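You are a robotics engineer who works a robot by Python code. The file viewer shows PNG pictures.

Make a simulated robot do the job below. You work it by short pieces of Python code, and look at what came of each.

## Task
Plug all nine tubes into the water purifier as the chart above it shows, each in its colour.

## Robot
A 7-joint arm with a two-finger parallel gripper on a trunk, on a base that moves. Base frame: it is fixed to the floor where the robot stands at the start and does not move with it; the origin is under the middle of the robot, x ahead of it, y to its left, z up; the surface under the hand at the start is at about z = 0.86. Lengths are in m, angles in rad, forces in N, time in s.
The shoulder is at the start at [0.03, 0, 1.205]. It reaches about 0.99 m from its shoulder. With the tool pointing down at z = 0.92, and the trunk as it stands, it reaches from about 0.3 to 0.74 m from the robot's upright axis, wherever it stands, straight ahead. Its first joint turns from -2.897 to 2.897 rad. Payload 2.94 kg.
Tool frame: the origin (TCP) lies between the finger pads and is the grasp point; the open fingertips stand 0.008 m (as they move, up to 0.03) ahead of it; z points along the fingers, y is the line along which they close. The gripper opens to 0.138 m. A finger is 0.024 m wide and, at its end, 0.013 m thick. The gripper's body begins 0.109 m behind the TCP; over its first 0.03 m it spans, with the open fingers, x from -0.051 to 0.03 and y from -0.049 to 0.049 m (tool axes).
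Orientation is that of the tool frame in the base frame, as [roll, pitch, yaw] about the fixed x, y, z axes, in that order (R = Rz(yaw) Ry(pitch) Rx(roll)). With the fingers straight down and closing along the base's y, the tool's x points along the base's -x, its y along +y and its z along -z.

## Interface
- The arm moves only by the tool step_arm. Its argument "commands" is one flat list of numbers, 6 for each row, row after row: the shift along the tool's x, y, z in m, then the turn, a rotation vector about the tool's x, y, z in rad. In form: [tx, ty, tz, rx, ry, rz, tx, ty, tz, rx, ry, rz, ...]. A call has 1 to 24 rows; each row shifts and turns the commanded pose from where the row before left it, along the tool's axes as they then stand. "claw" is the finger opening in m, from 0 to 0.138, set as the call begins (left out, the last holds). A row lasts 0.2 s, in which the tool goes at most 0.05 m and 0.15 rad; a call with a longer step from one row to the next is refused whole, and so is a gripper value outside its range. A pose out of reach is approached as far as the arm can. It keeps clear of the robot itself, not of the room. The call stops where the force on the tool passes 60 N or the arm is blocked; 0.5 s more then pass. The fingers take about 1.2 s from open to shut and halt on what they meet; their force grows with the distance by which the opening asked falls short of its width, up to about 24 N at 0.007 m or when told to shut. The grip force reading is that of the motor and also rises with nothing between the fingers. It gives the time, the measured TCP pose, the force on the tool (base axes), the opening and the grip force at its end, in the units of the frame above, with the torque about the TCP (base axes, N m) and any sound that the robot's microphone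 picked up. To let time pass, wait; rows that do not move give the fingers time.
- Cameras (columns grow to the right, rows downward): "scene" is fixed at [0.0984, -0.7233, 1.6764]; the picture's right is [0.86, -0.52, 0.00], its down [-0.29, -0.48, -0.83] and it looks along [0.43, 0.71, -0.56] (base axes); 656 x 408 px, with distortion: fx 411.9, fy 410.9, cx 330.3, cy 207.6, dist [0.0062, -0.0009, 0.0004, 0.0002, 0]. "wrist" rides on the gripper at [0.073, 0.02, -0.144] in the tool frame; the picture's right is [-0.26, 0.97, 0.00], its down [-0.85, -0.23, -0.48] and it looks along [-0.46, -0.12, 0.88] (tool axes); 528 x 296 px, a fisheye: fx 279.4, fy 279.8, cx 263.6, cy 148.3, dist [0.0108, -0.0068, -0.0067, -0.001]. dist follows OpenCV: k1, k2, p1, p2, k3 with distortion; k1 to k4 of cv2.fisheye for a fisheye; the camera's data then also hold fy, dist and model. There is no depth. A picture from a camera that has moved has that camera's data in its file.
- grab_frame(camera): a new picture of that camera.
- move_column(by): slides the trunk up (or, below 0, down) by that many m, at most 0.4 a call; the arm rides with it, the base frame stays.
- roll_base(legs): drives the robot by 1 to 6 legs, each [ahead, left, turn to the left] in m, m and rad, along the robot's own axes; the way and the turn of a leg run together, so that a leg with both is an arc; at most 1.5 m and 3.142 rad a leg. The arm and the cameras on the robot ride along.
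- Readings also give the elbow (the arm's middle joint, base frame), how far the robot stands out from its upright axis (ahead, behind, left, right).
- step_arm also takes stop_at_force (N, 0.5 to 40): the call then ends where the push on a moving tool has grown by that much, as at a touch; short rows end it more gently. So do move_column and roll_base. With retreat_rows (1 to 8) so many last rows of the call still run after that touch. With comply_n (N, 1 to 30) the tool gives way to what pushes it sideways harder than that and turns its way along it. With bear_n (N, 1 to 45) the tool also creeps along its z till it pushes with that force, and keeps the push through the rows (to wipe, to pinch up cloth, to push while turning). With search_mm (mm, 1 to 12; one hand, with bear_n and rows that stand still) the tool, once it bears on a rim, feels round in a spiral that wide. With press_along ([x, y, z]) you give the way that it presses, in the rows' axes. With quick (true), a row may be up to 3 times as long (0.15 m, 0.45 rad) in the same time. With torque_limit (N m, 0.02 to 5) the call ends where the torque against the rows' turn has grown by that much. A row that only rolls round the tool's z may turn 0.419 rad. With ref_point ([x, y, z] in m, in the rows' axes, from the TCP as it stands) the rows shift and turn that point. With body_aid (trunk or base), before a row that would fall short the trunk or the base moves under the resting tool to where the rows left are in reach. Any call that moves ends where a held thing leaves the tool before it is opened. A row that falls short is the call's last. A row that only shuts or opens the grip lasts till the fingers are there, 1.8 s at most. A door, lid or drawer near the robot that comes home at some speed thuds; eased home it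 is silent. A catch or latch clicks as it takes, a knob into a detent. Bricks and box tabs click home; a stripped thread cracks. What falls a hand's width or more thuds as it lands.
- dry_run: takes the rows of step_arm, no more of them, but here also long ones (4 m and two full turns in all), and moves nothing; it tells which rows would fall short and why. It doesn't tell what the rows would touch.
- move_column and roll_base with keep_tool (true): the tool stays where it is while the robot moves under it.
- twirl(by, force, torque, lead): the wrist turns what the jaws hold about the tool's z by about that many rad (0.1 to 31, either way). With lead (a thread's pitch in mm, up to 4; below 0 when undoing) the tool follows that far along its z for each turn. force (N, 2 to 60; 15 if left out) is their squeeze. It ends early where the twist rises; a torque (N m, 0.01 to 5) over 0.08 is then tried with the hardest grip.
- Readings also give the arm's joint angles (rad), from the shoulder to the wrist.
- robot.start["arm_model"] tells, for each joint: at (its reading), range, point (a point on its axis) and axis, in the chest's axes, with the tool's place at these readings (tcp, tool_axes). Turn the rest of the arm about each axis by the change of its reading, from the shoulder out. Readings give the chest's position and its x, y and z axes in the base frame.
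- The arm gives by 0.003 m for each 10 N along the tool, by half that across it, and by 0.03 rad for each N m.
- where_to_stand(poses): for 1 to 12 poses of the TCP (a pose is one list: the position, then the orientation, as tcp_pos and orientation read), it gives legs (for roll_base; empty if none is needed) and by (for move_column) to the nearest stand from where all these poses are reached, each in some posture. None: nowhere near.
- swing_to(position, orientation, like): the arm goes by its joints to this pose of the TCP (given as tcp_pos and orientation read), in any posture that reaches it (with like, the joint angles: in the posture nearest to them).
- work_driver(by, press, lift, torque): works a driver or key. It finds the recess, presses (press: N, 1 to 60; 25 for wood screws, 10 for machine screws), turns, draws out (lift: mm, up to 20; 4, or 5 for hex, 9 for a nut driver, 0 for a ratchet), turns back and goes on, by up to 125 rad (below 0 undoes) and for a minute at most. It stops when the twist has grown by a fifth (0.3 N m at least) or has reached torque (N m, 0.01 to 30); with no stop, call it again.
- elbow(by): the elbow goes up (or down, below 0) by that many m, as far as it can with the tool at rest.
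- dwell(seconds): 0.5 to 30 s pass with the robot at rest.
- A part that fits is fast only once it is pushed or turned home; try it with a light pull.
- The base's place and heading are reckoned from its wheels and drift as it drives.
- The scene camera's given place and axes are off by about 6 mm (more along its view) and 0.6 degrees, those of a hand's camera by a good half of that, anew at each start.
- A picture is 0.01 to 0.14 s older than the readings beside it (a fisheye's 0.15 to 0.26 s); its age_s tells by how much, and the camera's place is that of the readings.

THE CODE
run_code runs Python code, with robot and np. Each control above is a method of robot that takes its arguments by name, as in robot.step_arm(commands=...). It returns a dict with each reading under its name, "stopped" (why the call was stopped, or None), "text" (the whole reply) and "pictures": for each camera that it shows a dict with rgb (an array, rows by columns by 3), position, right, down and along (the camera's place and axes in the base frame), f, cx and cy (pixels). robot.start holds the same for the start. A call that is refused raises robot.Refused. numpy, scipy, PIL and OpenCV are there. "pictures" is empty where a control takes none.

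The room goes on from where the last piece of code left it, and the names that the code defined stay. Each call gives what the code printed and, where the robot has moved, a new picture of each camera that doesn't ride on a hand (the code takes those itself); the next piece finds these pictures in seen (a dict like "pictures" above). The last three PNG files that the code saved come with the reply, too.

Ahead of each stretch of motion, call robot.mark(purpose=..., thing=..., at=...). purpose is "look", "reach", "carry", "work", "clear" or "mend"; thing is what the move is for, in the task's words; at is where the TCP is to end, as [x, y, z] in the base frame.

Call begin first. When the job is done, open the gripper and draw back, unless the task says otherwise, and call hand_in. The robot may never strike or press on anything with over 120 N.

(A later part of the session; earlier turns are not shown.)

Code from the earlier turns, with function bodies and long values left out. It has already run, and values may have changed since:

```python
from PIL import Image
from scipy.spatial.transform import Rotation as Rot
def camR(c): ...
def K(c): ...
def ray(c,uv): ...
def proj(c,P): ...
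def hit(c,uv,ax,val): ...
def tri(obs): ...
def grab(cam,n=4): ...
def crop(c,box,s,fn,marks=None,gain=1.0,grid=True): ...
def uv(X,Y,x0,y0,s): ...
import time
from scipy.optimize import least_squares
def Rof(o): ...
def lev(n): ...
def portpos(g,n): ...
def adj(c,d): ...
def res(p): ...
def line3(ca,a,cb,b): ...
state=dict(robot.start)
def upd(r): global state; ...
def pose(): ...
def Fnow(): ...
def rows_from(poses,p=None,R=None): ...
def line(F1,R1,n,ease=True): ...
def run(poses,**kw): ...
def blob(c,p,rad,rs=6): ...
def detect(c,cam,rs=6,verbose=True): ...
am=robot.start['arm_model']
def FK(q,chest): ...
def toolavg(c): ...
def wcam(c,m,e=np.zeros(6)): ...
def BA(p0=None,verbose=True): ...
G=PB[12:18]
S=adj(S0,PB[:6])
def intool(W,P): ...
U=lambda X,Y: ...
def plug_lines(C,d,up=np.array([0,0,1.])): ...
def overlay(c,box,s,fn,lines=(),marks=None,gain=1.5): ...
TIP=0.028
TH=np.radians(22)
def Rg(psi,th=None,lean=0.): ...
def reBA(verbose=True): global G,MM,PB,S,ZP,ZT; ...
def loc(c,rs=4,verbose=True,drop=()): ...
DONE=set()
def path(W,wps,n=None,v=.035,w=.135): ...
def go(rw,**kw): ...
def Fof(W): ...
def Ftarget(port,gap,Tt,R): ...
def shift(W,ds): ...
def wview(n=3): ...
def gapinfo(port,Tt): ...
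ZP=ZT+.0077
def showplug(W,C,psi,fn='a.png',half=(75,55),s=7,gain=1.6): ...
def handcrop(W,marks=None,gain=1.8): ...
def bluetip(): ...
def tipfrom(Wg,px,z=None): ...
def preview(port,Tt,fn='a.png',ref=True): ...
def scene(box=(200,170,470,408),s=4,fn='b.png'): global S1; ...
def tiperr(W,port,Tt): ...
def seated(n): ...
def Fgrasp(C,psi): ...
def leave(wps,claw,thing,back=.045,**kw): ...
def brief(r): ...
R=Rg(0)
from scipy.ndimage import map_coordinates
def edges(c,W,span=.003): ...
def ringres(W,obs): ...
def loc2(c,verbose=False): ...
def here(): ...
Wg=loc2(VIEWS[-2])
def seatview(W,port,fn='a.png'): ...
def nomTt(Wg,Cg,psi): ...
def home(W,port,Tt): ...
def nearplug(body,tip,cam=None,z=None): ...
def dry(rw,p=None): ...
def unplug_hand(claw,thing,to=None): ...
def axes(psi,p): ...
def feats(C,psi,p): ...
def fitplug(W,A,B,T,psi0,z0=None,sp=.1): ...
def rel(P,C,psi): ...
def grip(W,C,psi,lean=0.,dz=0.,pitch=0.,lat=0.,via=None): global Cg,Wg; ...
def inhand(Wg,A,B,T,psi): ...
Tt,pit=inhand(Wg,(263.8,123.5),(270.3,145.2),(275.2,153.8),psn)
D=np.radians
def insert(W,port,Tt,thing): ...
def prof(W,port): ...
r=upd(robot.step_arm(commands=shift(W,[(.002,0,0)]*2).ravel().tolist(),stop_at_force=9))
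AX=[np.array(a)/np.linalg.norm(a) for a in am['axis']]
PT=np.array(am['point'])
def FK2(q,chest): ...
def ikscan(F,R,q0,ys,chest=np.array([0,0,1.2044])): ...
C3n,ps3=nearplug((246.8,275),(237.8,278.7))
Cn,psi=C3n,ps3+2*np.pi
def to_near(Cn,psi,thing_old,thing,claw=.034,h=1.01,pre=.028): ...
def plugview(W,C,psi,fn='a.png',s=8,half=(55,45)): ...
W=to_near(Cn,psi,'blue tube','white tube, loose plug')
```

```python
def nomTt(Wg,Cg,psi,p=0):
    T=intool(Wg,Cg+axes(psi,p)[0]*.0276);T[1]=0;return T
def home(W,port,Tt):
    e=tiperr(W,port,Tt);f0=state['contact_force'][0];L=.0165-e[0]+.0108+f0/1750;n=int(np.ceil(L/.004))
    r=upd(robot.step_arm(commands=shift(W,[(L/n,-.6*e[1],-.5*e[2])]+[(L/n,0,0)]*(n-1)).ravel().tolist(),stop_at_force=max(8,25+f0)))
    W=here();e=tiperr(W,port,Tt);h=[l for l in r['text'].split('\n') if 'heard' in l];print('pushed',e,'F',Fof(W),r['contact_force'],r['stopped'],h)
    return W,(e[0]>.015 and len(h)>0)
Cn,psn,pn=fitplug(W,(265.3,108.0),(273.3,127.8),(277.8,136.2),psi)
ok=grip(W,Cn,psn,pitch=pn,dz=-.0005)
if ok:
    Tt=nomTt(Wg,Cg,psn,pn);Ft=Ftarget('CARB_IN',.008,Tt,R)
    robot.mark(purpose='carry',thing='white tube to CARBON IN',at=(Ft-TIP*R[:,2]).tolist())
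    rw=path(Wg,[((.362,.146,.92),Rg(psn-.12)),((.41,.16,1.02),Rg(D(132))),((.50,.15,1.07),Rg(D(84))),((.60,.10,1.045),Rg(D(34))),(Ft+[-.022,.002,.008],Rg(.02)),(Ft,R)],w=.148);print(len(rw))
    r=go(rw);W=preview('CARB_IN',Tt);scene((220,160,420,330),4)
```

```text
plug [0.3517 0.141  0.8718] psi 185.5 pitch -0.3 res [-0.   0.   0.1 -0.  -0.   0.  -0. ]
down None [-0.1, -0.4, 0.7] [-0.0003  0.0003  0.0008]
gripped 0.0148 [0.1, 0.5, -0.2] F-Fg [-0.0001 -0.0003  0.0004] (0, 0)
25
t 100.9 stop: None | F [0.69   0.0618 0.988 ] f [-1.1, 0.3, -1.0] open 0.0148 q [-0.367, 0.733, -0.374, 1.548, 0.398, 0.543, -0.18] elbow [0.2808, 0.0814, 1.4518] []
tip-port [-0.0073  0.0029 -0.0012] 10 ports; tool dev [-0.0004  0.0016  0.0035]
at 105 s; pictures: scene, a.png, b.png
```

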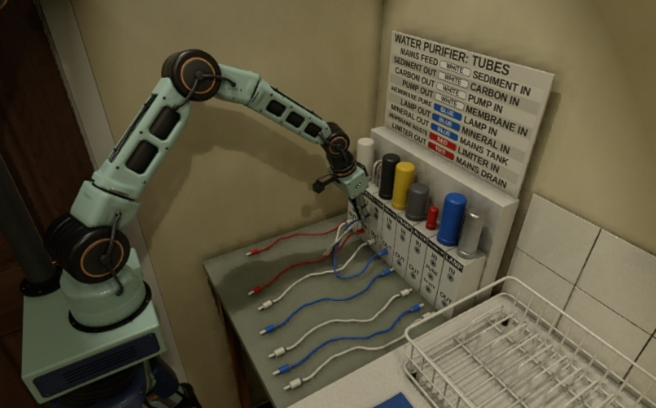

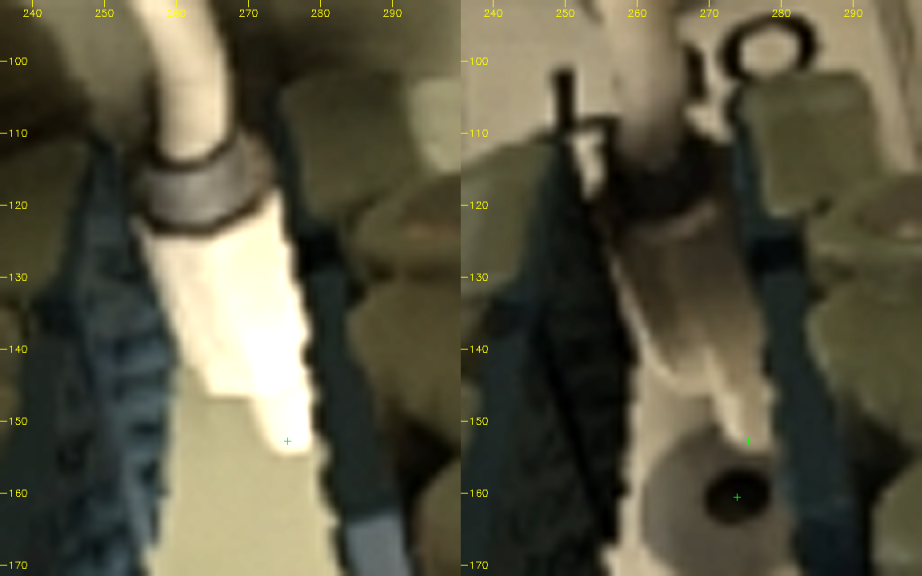

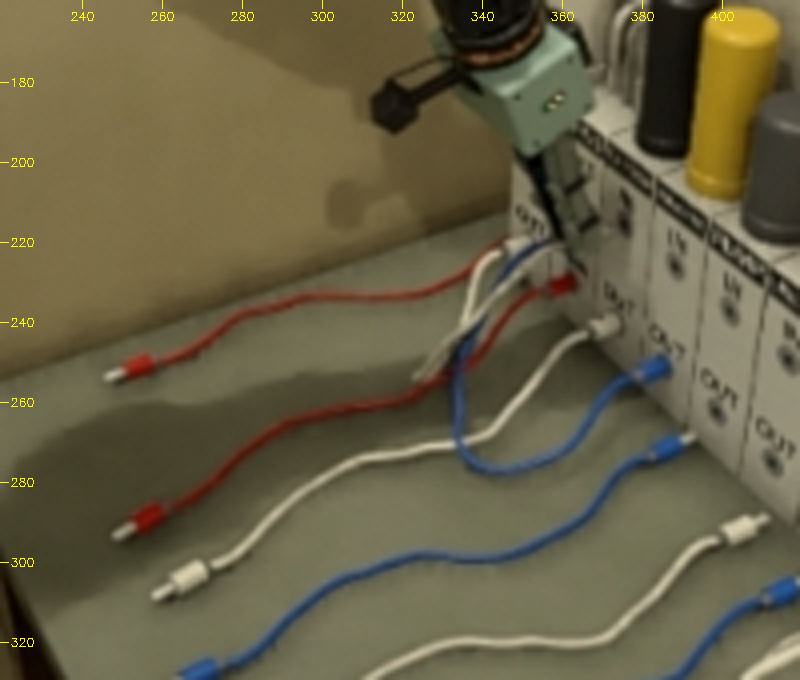

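```python
W,ok=insert(W,'CARB_IN',Tt,'white tube into CARBON IN');seatview(W,'CARB_IN');print(ok)
crop(W,(0,0,528,296),2,'b.png',gain=1.4);
```

```text
start [-0.0073  0.0029 -0.0014]
centred [-0.0032 -0.0012 -0.0002]
entered [ 0.0056 -0.0008  0.0013] [-4.6, -0.3, 2.1] None []
pushed [ 0.0165 -0.0001  0.0009] F [0.7149 0.0586 0.9895] [-17.4, -0.1, 4.3] None ['heard: snap']
True
at 111 s; pictures: scene, a.png, b.png
```

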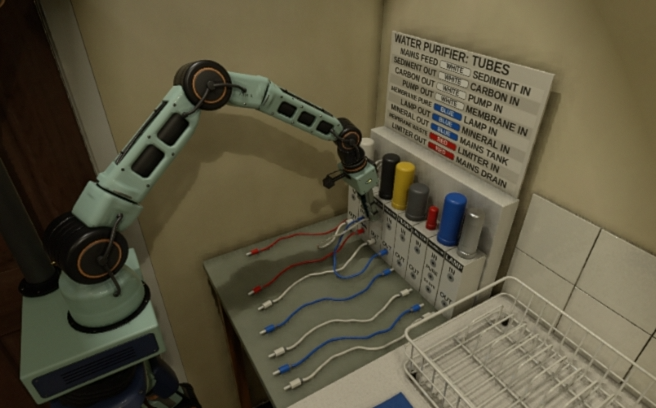

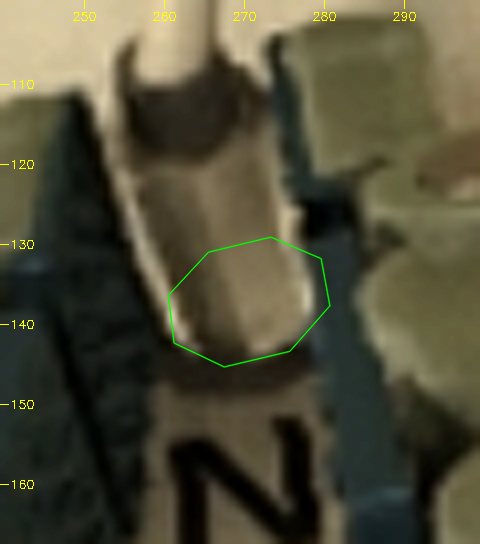

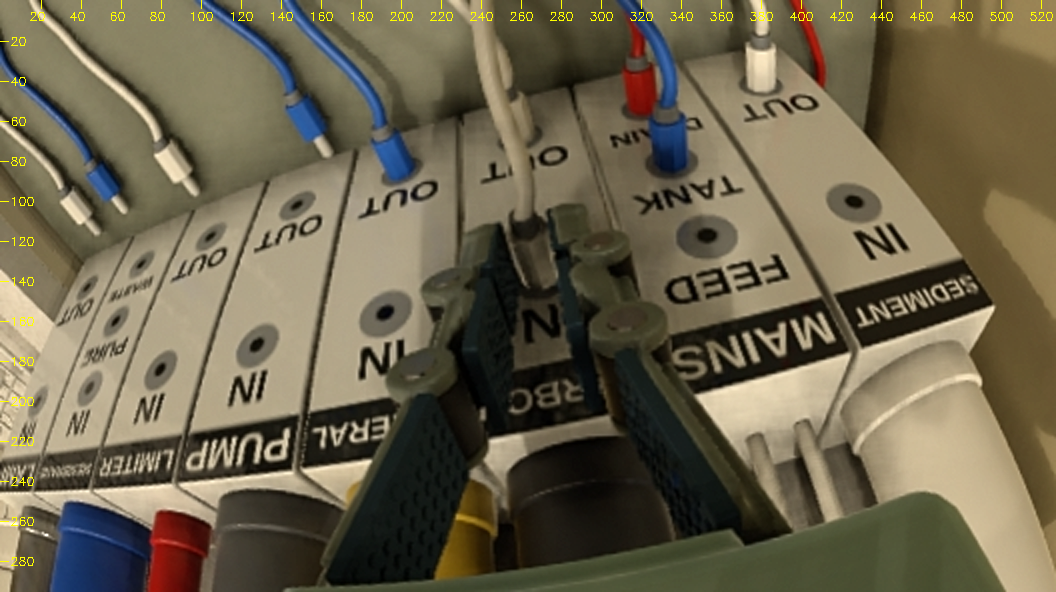

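```python
DONE.add('CARB_IN')
C9=np.array([.6855,-.2302,ZP]);Fg=Fgrasp(C9,0)
r=leave([((.665,-.05,1.03),R),(Fg+[-.02,.01,.08],R),(Fg-.024*R[:,2],R)],.027,'white tube, far plug')
W=here();print(Fof(W)-Fg,W['nobs']);plugview(W,C9,0,s=7,half=(75,45))
```

```text
t 115.0 stop: None | F [ 0.6766 -0.2328  0.8882] f [0.1, 1.2, 0.4] open 0.0268 q [0.351, 0.934, -0.101, 1.445, 0.574, 0.447, -0.874] elbow [0.3176, -0.1107, 1.3904] []
[-0.0052 -0.0024  0.0197] (4, 278)
predicted A,B,T [[266.1, 107.9], [273.1, 128.7], [276.7, 137.5]]
at 115 s; pictures: scene, a.png
```

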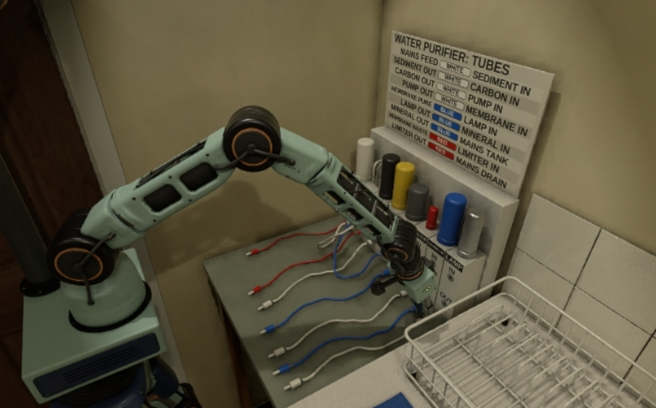

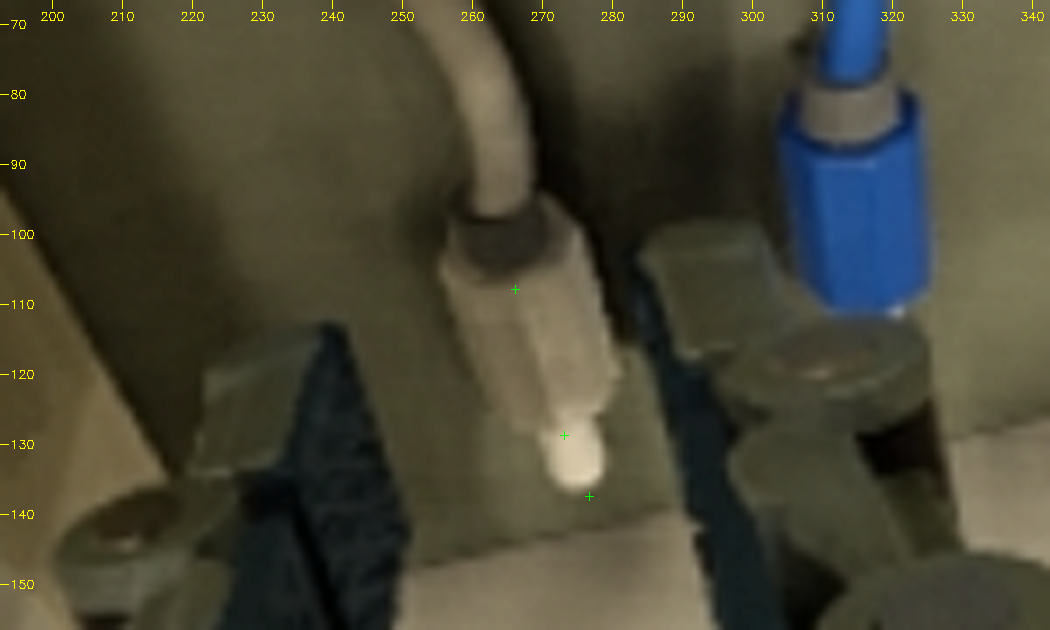

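```python
C9,ps,pn=fitplug(W,(265.3,106.7),(272,127.6),(275.6,136.6),0)
ok=grip(W,C9,0)
def smooth(F1,R1,n):
    p,Rr=pose();F0=p+TIP*Rr[:,2];rv=Rot.from_matrix(R1@Rr.T).as_rotvec();out=[]
    for i in range(1,n+1):
        t=i/n;s=t-np.sin(2*np.pi*t)/(2*np.pi);Q=Rot.from_rotvec(rv*s).as_matrix()@Rr;out.append((F0+(np.array(F1)-F0)*s-TIP*Q[:,2],Q))
    return rows_from(out)
if ok:
    Tt=nomTt(Wg,Cg,0);Ft=Ftarget('FEED',.008,Tt,R)
    robot.mark(purpose='carry',thing='white tube to MAINS FEED',at=(Ft-TIP*R[:,2]).tolist())
    r=go(path(Wg,[((.668,-.232,.93),R),((.615,-.236,1.03),R),((.535,-.24,1.15),R),((.46,-.235,1.26),R)],v=.03))
    r=go(smooth((.47,.13,1.26),R,16))
    ims=[]
    for i in range(4):
        c=robot.grab_frame(camera='scene')['pictures']['scene'];ims.append(crop(c,(205,200,295,300),3,None,gain=1.3));time.sleep(.2)
    Image.fromarray(np.hstack(ims)).save('a.png')
```

```text
plug [ 0.6841 -0.2306  0.8717] psi -0.6 pitch -0.1 res [-0.  -0.   0.1  0.1 -0.  -0.  -0. ]
down None [0.4, 0.1, 0.4] [-0.001   0.0021 -0.0007]
gripped 0.0146 [0.3, 0.3, 0.3] F-Fg [-0.0006  0.0015 -0.0008] (4, 248)
t 121.1 stop: None | F [ 0.4605 -0.2324  1.2617] f [-0.8, 0.1, -1.1] open 0.0146 q [0.309, 0.024, -0.33, 1.716, 0.26, 1.101, -0.728] elbow [0.068, -0.0249, 1.5648] []
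t 125.2 stop: stopped in row 12: the arm was blocked (arm near the robot's body); the commanded pose is now the measured one | F [0.4668 0.0471 1.259 ] f [0.5, -0.9, -0.6] open 0.0146 q [-0.546, -0.173, -0.356, 1.913, -0.141, 1.014, 0.23] elbow [0.0103, -0.0281, 1.5641] []
at 127 s; pictures: scene, a.png
```

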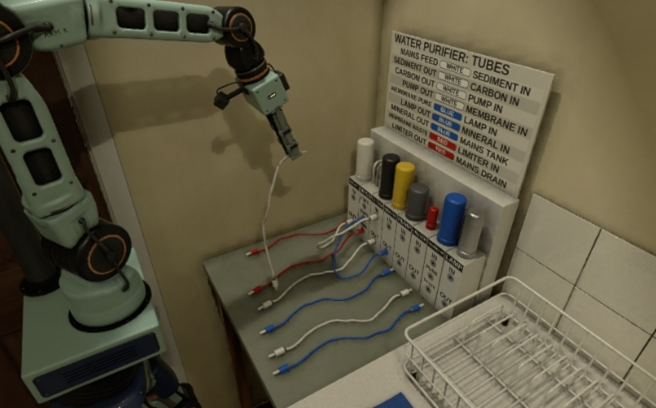

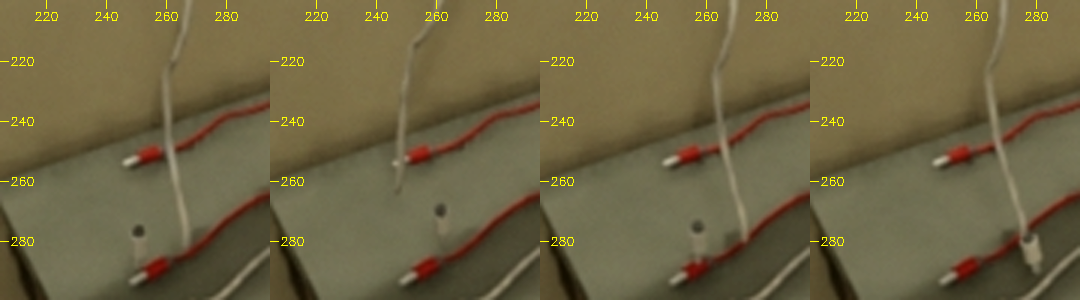

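```python
rw=smooth((.505,.13,1.25),R,8);dry(rw)
r=go(rw)
time.sleep(3)
ims=[]
for i in range(4):
    c=robot.grab_frame(camera='scene')['pictures']['scene'];ims.append(crop(c,(215,190,305,290),3,None,gain=1.3));time.sleep(.15)
Image.fromarray(np.hstack(ims)).save('a.png')
```

```text
8 every row is in reach
t 132.6 stop: None | F [0.5049 0.1288 1.2497] f [-0.3, 0.4, 0.7] open 0.0146 q [-0.682, 0.003, -0.339, 1.773, -0.155, 1.011, 0.405] elbow [0.0606, 0.0134, 1.5651] []
at 136 s; pictures: scene, a.png
```

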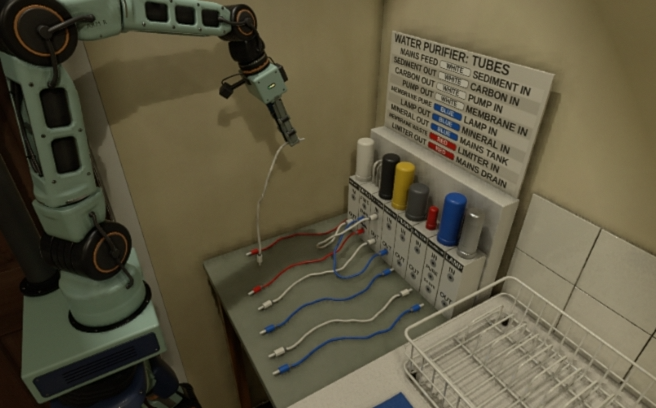

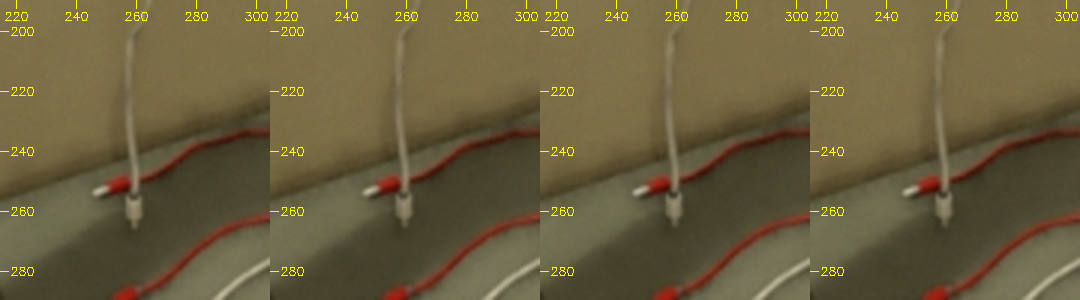

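```python
print([hit(S,[(259.3,259.5)],2,z)[0] for z in(.91,.925)])
r=go(path(None,[((.515,.13,1.205),R),((.58,.128,1.135),R),((.65,.122,1.05),R),(Ft+[-.015,0,.012],R),(Ft,R)],v=.028))
W=preview('FEED',Tt);scene((220,170,420,330),5)
```

```text
[array([0.3926, 0.1417, 0.91  ]), array([0.3869, 0.1249, 0.925 ])]
t 139.5 stop: None | F [0.69   0.1169 0.9876] f [-0.2, 0.2, -0.3] open 0.0146 q [-0.389, 0.738, -0.264, 1.51, 0.169, 0.545, 0.098] elbow [0.278, 0.0926, 1.4499] []
tip-port [-0.007  -0.0041 -0.0005] 7 ports; tool dev [-0.006   0.0014 -0.0042]
at 140 s; pictures: scene, a.png, b.png
```

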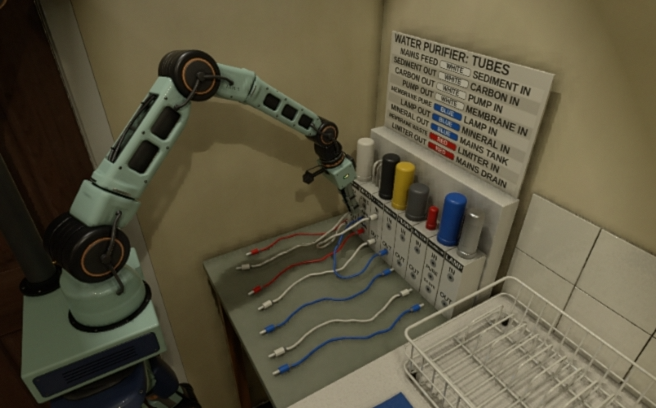

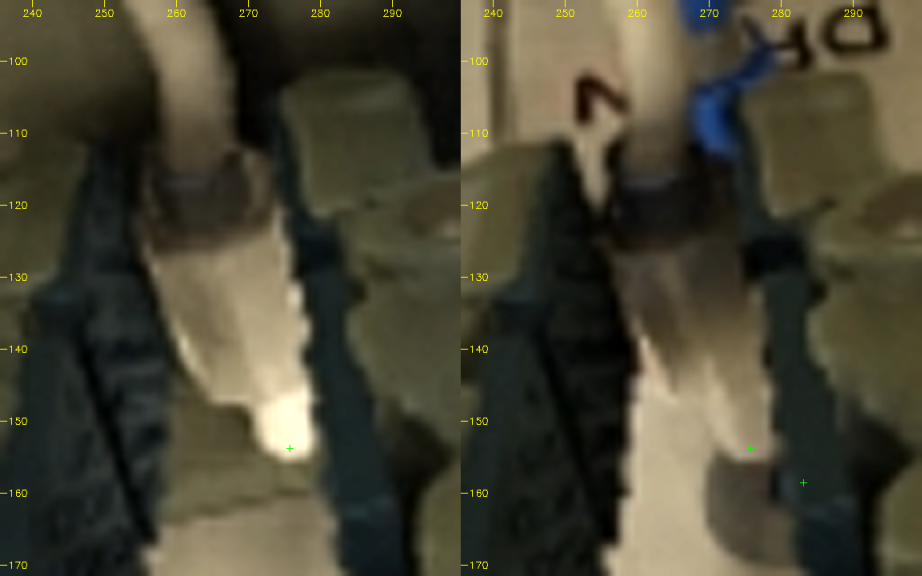

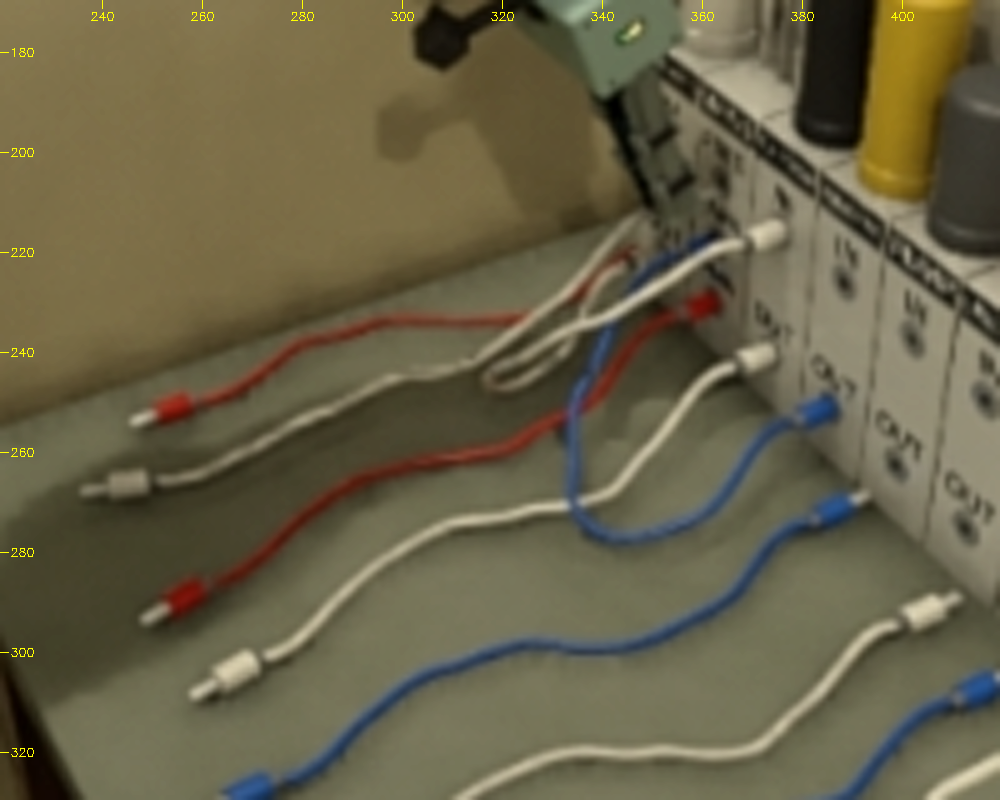

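```python
W,ok=insert(W,'FEED',Tt,'white tube into MAINS FEED');seatview(W,'FEED');print(ok);scene((225,235,305,285),10)
```

```text
start [-0.007  -0.0041 -0.0007]
centred [-0.0035  0.0007 -0.0006]
entered [ 0.0057 -0.     -0.0004] [-4.3, 0.3, 0.4] None []
pushed [ 0.0175 -0.0001 -0.0019] F [0.7149 0.1189 0.9862] [-14.5, -1.3, -0.2] None ['heard: snap']
True
at 144 s; pictures: scene, a.png, b.png
```

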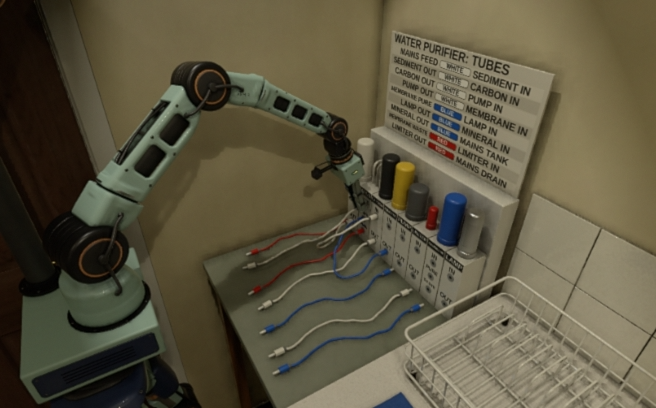

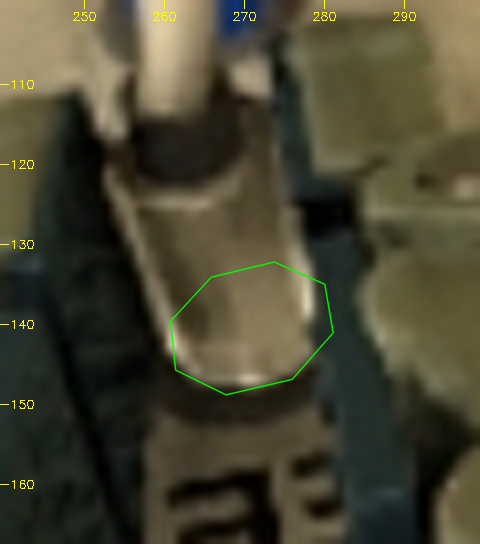

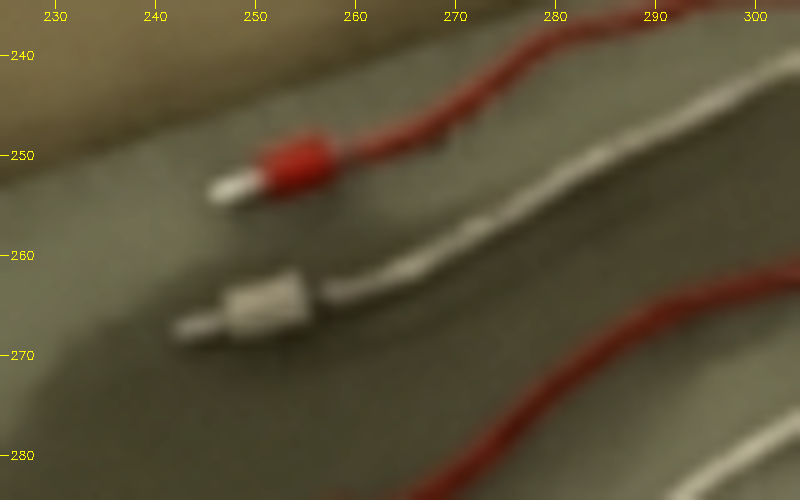

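```python
DONE.add('FEED')
Cn,psi=nearplug((251,265.2),(241.8,267.6));psi%=2*np.pi
W=to_near(Cn,psi,'white tube','white tube, loose plug',h=1.04);plugview(W,Cn,psi,s=6,half=(70,50))
```

```text
[0.3764 0.1735 0.8717] [0.3497 0.1772 0.8717] 171.96622276615116 0.026972906265235925
t 145.8 stop: None | F [0.6546 0.1251 1.0479] f [-0.4, 0.6, -0.8] open 0.0339 q [-0.354, 0.539, -0.195, 1.66, 0.147, 0.541, -0.052] elbow [0.2334, 0.069, 1.4989] []
22
t 150.6 stop: None | F [0.3905 0.1693 0.8929] f [0.3, 0.4, 0.2] open 0.0339 q [0.101, 0.853, 0.553, 1.782, -0.271, 0.972, -2.449] elbow [0.3232, -0.013, 1.4195] []
[ 0.0105 -0.0039  0.0253]
predicted A,B,T [[260.8, 110.2], [267.9, 130.2], [271.7, 138.8]]
at 151 s; pictures: scene, a.png
```

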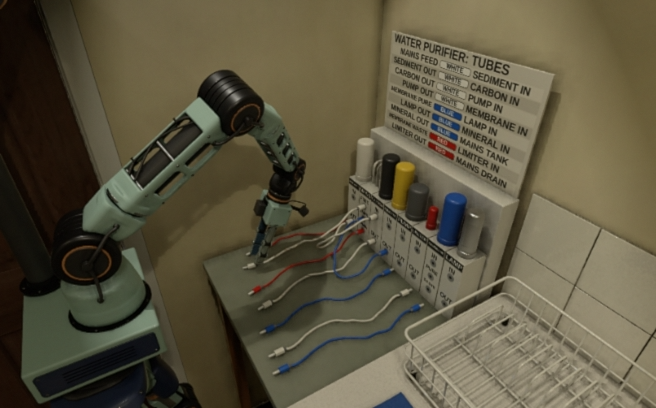

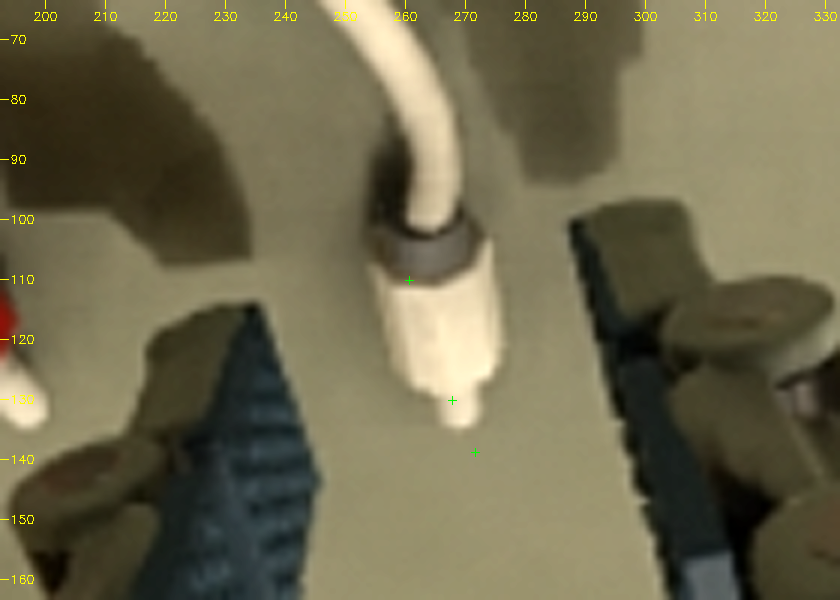

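```python
Cn,psn,pn=fitplug(W,(264.2,110.8),(267.7,128.7),(269.2,134.8),psi,sp=.3)
crop(W,(245,92,290,142),13,'a.png',marks=proj(W,feats(Cn,psn,pn)),gain=1.1);
```

```text
plug [0.3788 0.1716 0.8733] psi 166.1 pitch -8.6 res [-0.   0.1  0.  -0.2 -0.   0.1 -0.2]
at 151 s; pictures: a.png
```

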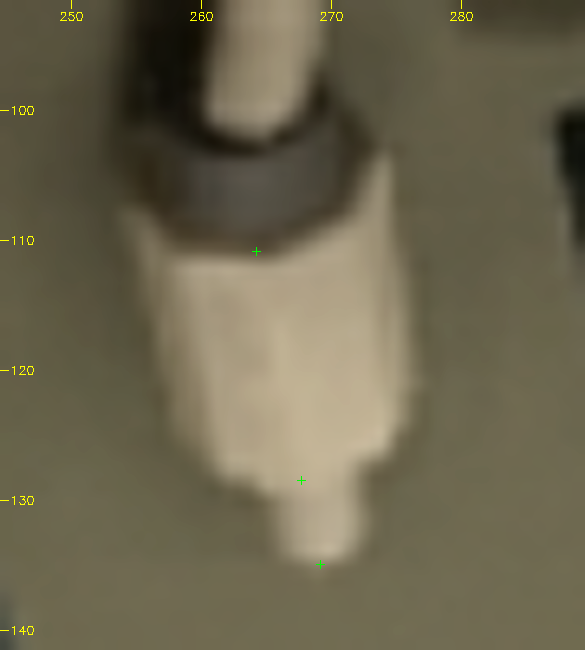

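```python
ok=grip(W,Cn,psn,pitch=pn,dz=-.0005)
if ok:
    Tt=nomTt(Wg,Cg,psn,pn);Ft=Ftarget('SED_IN',.009,Tt,R)
    robot.mark(purpose='carry',thing='white tube to SEDIMENT IN',at=(Ft-TIP*R[:,2]).tolist())
    rw=path(Wg,[((.388,.174,.92),Rg(psn-.1,TH-.1)),((.43,.19,1.0),Rg(D(120))),((.52,.20,1.04),Rg(D(76))),((.61,.19,1.03),Rg(D(30))),(Ft+[-.022,.002,.008],Rg(.02)),(Ft,R)],w=.148);print(len(rw));dry(rw)
    r=go(rw);W=preview('SED_IN',Tt);scene((220,160,420,330),4)
```

```text
down None [-0.9, -0.1, -0.8] [0.0002 0.0009 0.0002]
gripped 0.0148 [0.3, -0.2, 0.4] F-Fg [ 0.0007  0.0002 -0.0005] (0, 0)
23
23 every row is in reach
t 158.1 stop: None | F [0.6881 0.1787 0.9914] f [0.1, 0.2, -0.8] open 0.0148 q [-0.52, 0.771, -0.311, 1.452, 0.164, 0.574, 0.216] elbow [0.2709, 0.1279, 1.443] []
tip-port [-0.0108  0.0002  0.0034] 3 ports; tool dev [-0.0073 -0.0046 -0.0011]
at 158 s; pictures: scene, a.png, b.png
```

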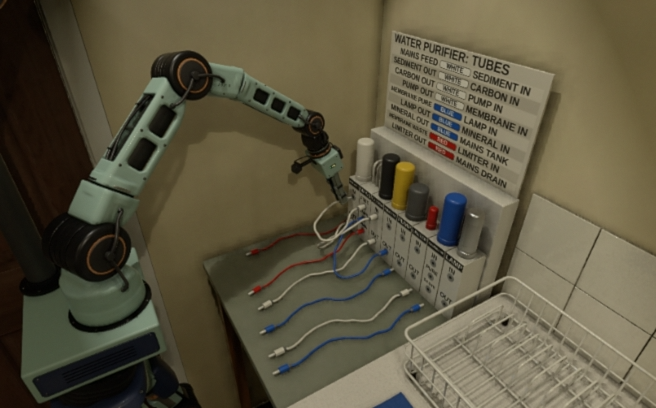

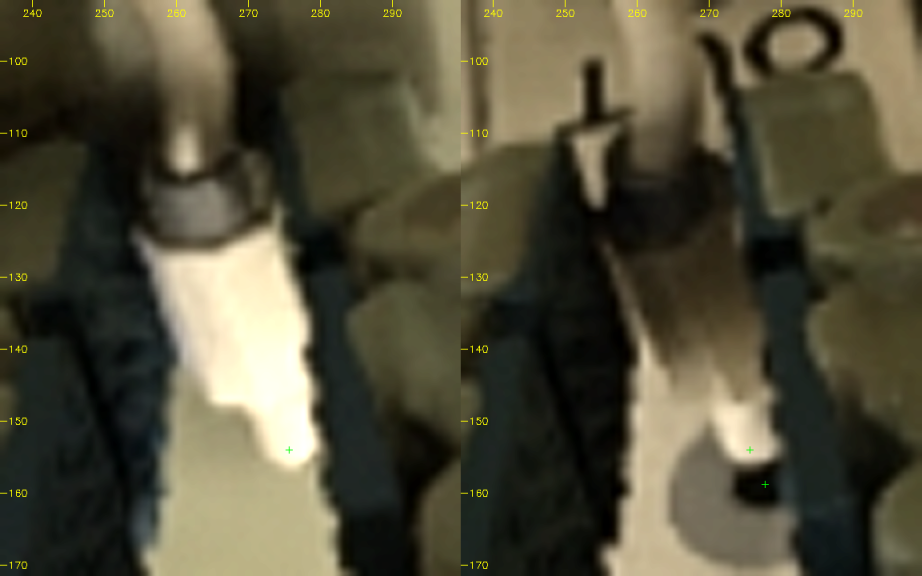

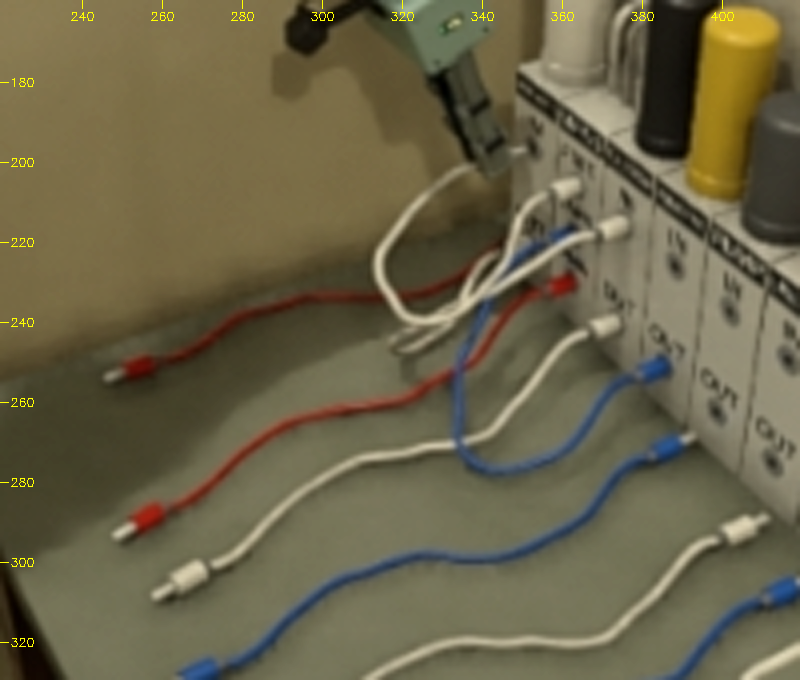

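```python
W,ok=insert(W,'SED_IN',Tt,'white tube into SEDIMENT IN');seatview(W,'SED_IN');print(ok)
```

```text
start [-0.0108  0.0002  0.0032]
centred [-0.0068  0.0007 -0.0005]
entered [ 0.0041 -0.0001 -0.0006] [-5.8, -0.3, 1.2] None []
pushed [0.0186 0.0001 0.0007] F [0.7169 0.1792 0.9877] [-18.7, -1.0, 4.4] None []
False
at 162 s; pictures: scene, a.png
```

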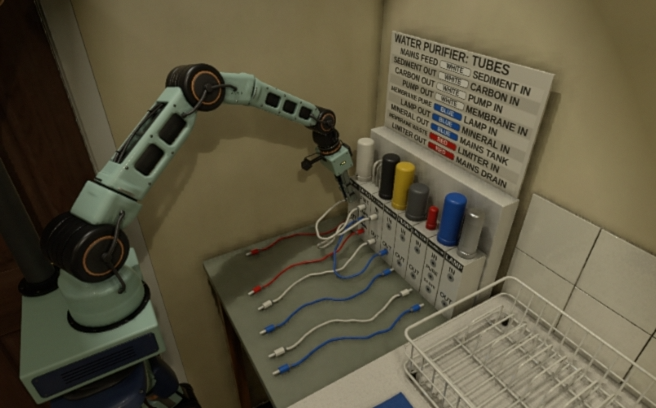

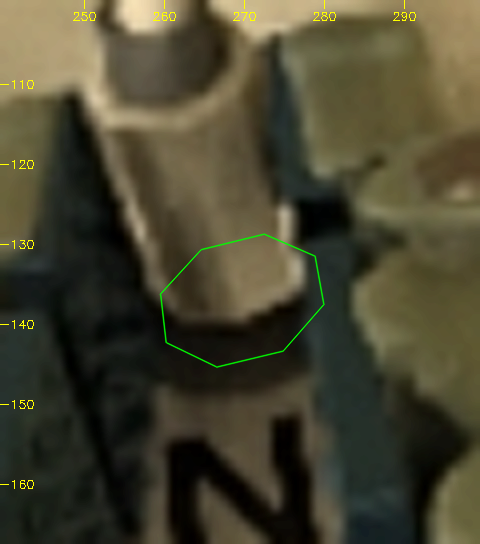

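```python
def regrip(W,back,dz=0.):
    d=state['contact_force'][0]/1750-back
    upd(robot.step_arm(commands=np.vstack([shift(W,[(d+back,0,0)]),np.zeros(6),shift(W,[(-back,0,dz)])]).ravel().tolist(),claw=.020))
    r=upd(robot.step_arm(commands=[0]*6,claw=0.0));W=here();print('regripped',Fof(W),r['opening'],r['contact_force']);return W
robot.mark(purpose='mend',thing='white tube into SEDIMENT IN',at=(W['tcp']-[.002,0,0]).tolist())
W=regrip(W,.007,-.0005);seatview(W,'SED_IN');
```

```text
regripped [0.7097 0.1792 0.9866] 0.0147 [0.6, 0.1, -0.3]
at 164 s; pictures: scene, a.png
```

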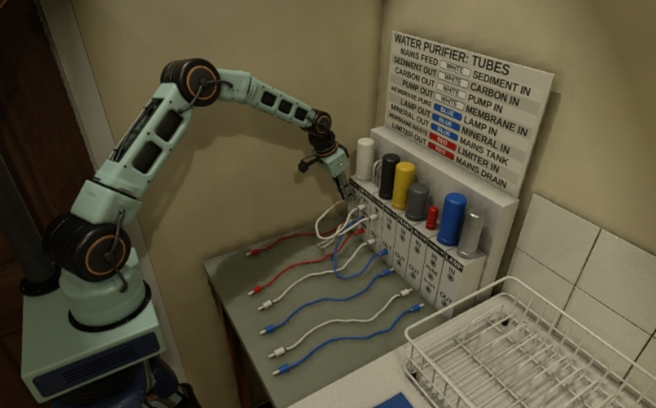

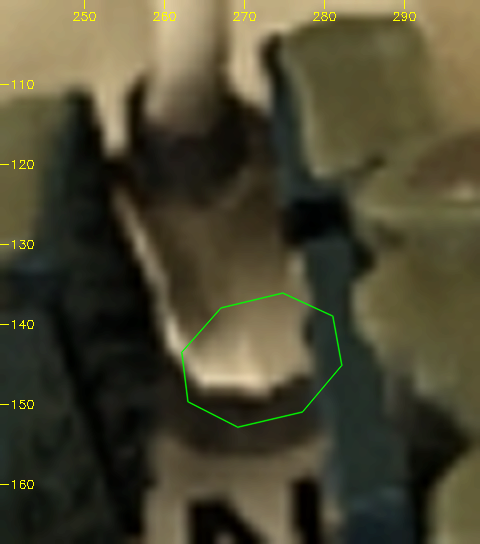

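```python
robot.mark(purpose='work',thing='white tube into SEDIMENT IN',at=(W['tcp']+[.005,0,0]).tolist())
r=upd(robot.step_arm(commands=shift(W,[(.004,0,.0004)]+[(.004,0,0)]*3).ravel().tolist(),stop_at_force=25));brief(r)
W=here();print(Fof(W));seatview(W,'SED_IN');
```

```text
t 164.7 stop: None | F [0.7156 0.179  0.9876] f [-18.3, -1.5, 4.7] open 0.0147 q [-0.475, 0.862, -0.293, 1.278, 0.166, 0.681, 0.209] elbow [0.2965, 0.1273, 1.4131] ['heard: snap']
[0.7142 0.1789 0.9869]
at 165 s; pictures: scene, a.png
```

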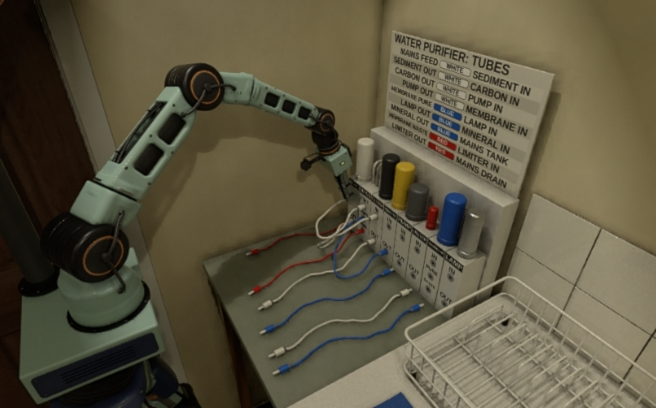

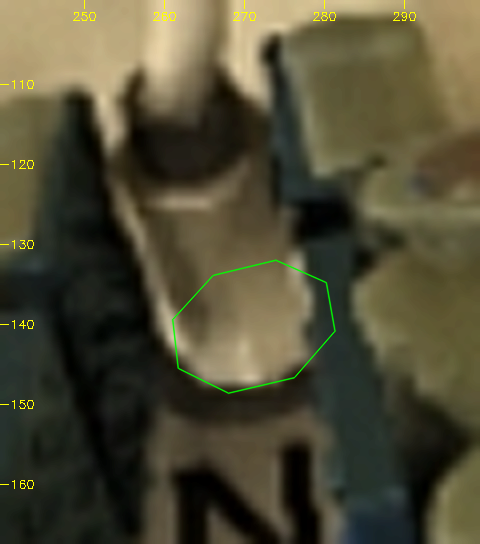

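```python
DONE.add('SED_IN')
C8=np.array([.6765,-.1947,ZP]);Fg=Fgrasp(C8,0)
r=leave([((.675,.10,1.045),R),((.665,-.08,1.02),R),(Fg+[-.02,.01,.08],R),(Fg-.024*R[:,2],R)],.034,'blue tube, far plug')
W=here();print(Fof(W)-Fg,W['nobs']);plugview(W,C8,0,s=7,half=(50,40))
```

```text
t 168.8 stop: None | F [ 0.6684 -0.1949  0.8866] f [-0.5, 0.3, -0.9] open 0.034 q [0.384, 0.89, 0.033, 1.541, 0.367, 0.354, -0.693] elbow [0.3106, -0.1117, 1.4051] []
[-0.0038  0.0007  0.0194] (5, 308)
predicted A,B,T [[261.3, 107.9], [268.5, 128.8], [272.2, 137.7]]
at 169 s; pictures: scene, a.png
```

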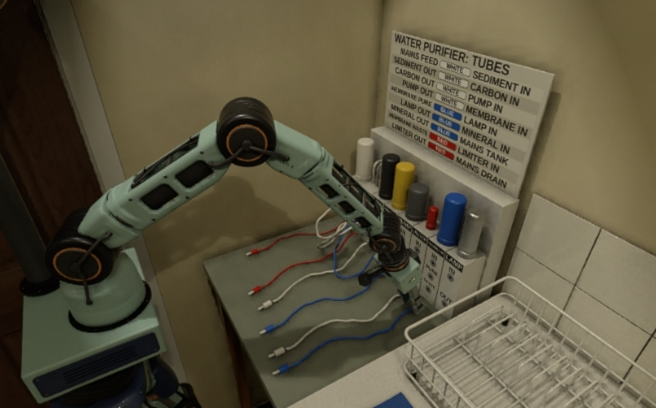

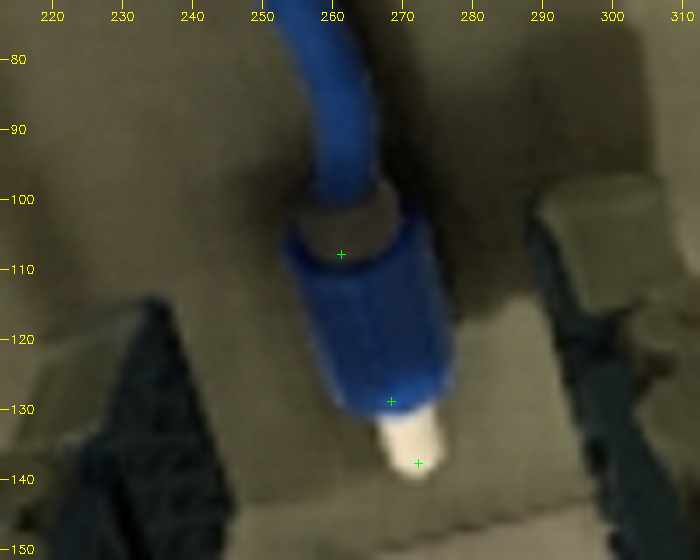

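```python
C8,ps,pn=fitplug(W,(262.7,110.6),(268.3,130.5),(272.2,139.7),0)
ok=grip(W,C8,0,dz=-.0005)
if ok:
    Tt=nomTt(Wg,Cg,0);Ft=Ftarget('LAMP_OUT',.007,Tt,R)
    robot.mark(purpose='carry',thing='blue tube to LAMP OUT',at=(Ft-TIP*R[:,2]).tolist())
    r=go(path(Wg,[(Fof(Wg)+[.001,-.012,.024],R),(Ft,R)],v=.015))
    W=preview('LAMP_OUT',Tt)
```

```text
plug [ 0.6788 -0.1947  0.8718] psi -1.5 pitch -0.7 res [-0.2 -0.2  0.5  0.4 -0.3 -0.2 -0. ]
down None [-0.6, -0.2, 0.9] [-0.0011 -0.0002 -0.0009]
gripped 0.0153 [0.9, 0.0, -0.4] F-Fg [-0.0001 -0.0004 -0.0022] (4, 231)
t 172.6 stop: None | F [ 0.6897 -0.2427  0.8948] f [-1.0, -0.1, -0.3] open 0.0153 q [0.405, 0.963, -0.024, 1.346, 0.374, 0.504, -0.712] elbow [0.3196, -0.1259, 1.3825] []
tip-port [-0.0086 -0.0001  0.0002] 5 ports; tool dev [ 0.0088  0.0008 -0.002 ]
at 173 s; pictures: scene, a.png
```

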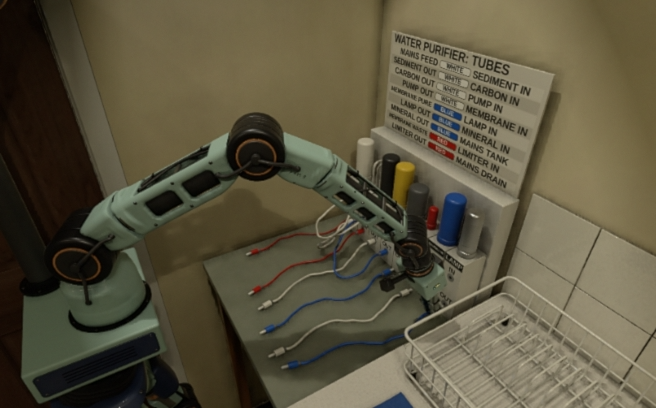

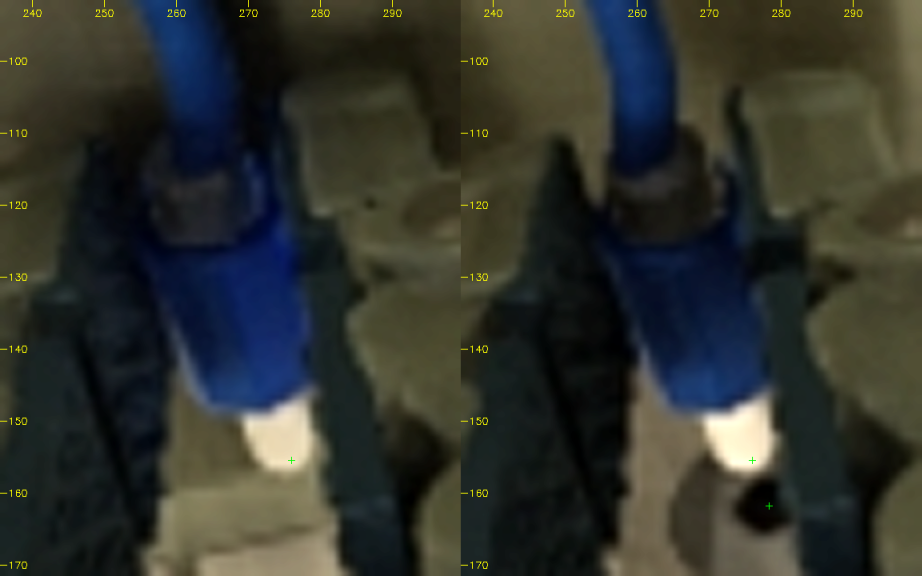

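```python
Tt[1]=-.0005
W,ok=insert(W,'LAMP_OUT',Tt,'blue tube into LAMP OUT');seatview(W,'LAMP_OUT');print(ok);scene((225,170,450,400),4)
```

```text
start [-0.0086 -0.0006  0.    ]
entered [ 0.0049 -0.0006 -0.0003] [-3.9, 0.0, -0.1] None []
pushed [ 0.0197 -0.0008 -0.0022] F [ 0.7179 -0.2417  0.8935] [-17.5, 1.3, -0.5] None ['heard: snap']
True
at 176 s; pictures: scene, a.png, b.png
```

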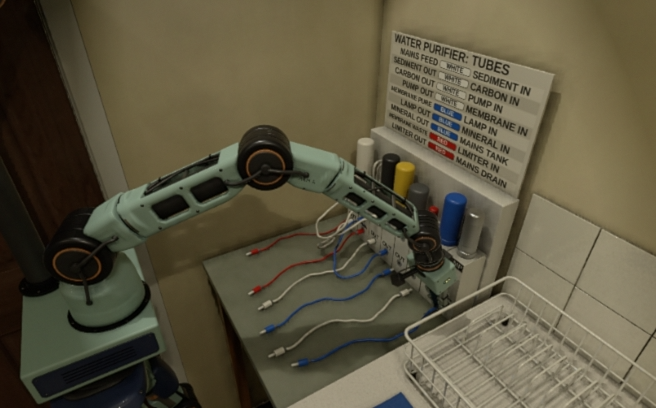

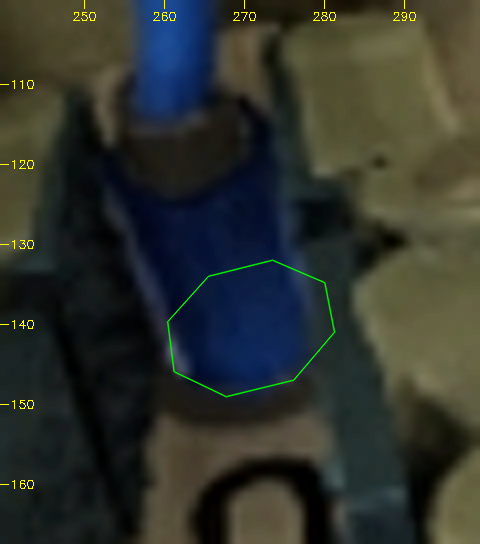

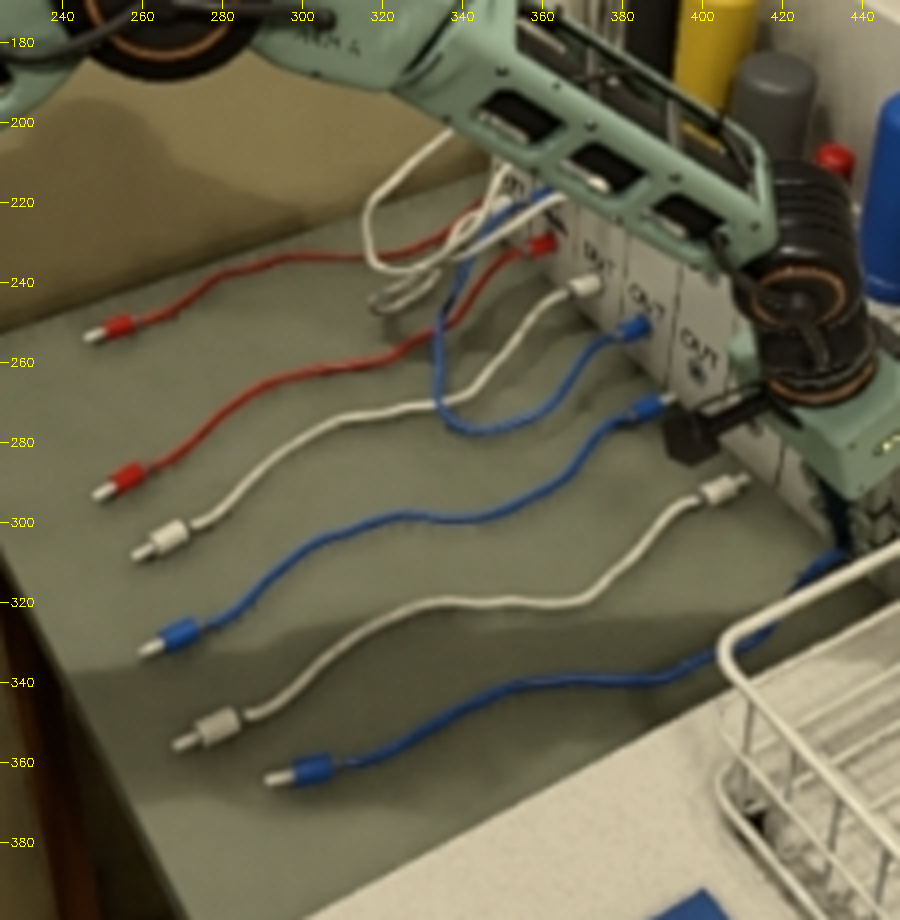

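```python
DONE.add('LAMP_OUT')
Cn=np.array([.4085,.2291,ZP]);psi=D(176);LEAN=D(-7)
Rn=Rg(psi,lean=LEAN);Fg=Fgrasp(Cn,psi);print(Rn[:,2])
r=unplug_hand(.028,'blue tube',((.655,-.22,1.0),Rg(.12)))
robot.mark(purpose='reach',thing='red tube, near plug',at=(Fg-TIP*Rn[:,2]).tolist())
rw=path(None,[((.53,-.02,1.04),Rg(psi*.5)),(Fg-.085*Rn[:,2]+[0,-.03,0],Rg(psi-.15,lean=LEAN)),(Fg-.03*Rn[:,2]+[0,-.004,0],Rn)],w=.148);dry(rw)
r=go(rw);W=here();print(Fof(W)-Fg);plugview(W,Cn,np.pi,s=7,half=(50,40));crop(W,(0,0,528,296),2,'b.png',gain=1.2);
```

```text
[-0.3658  0.1389 -0.9203]
t 177.5 stop: None | F [ 0.6531 -0.2182  1.0025] f [0.4, 0.3, 0.4] open 0.0278 q [0.442, 0.686, 0.021, 1.534, 0.342, 0.593, -0.803] elbow [0.2597, -0.1083, 1.4589] []
23 every row is in reach
t 182.6 stop: None | F [0.4211 0.2198 0.8978] f [0.0, -0.4, -0.2] open 0.0278 q [0.122, 0.949, 0.661, 1.642, -0.29, 1.014, -2.512] elbow [0.3405, -0.0153, 1.3964] []
[ 0.009  -0.0099  0.0301]
predicted A,B,T [[252.9, 105.2], [262.3, 124.9], [268.4, 133.3]]
at 183 s; pictures: scene, a.png, b.png
```

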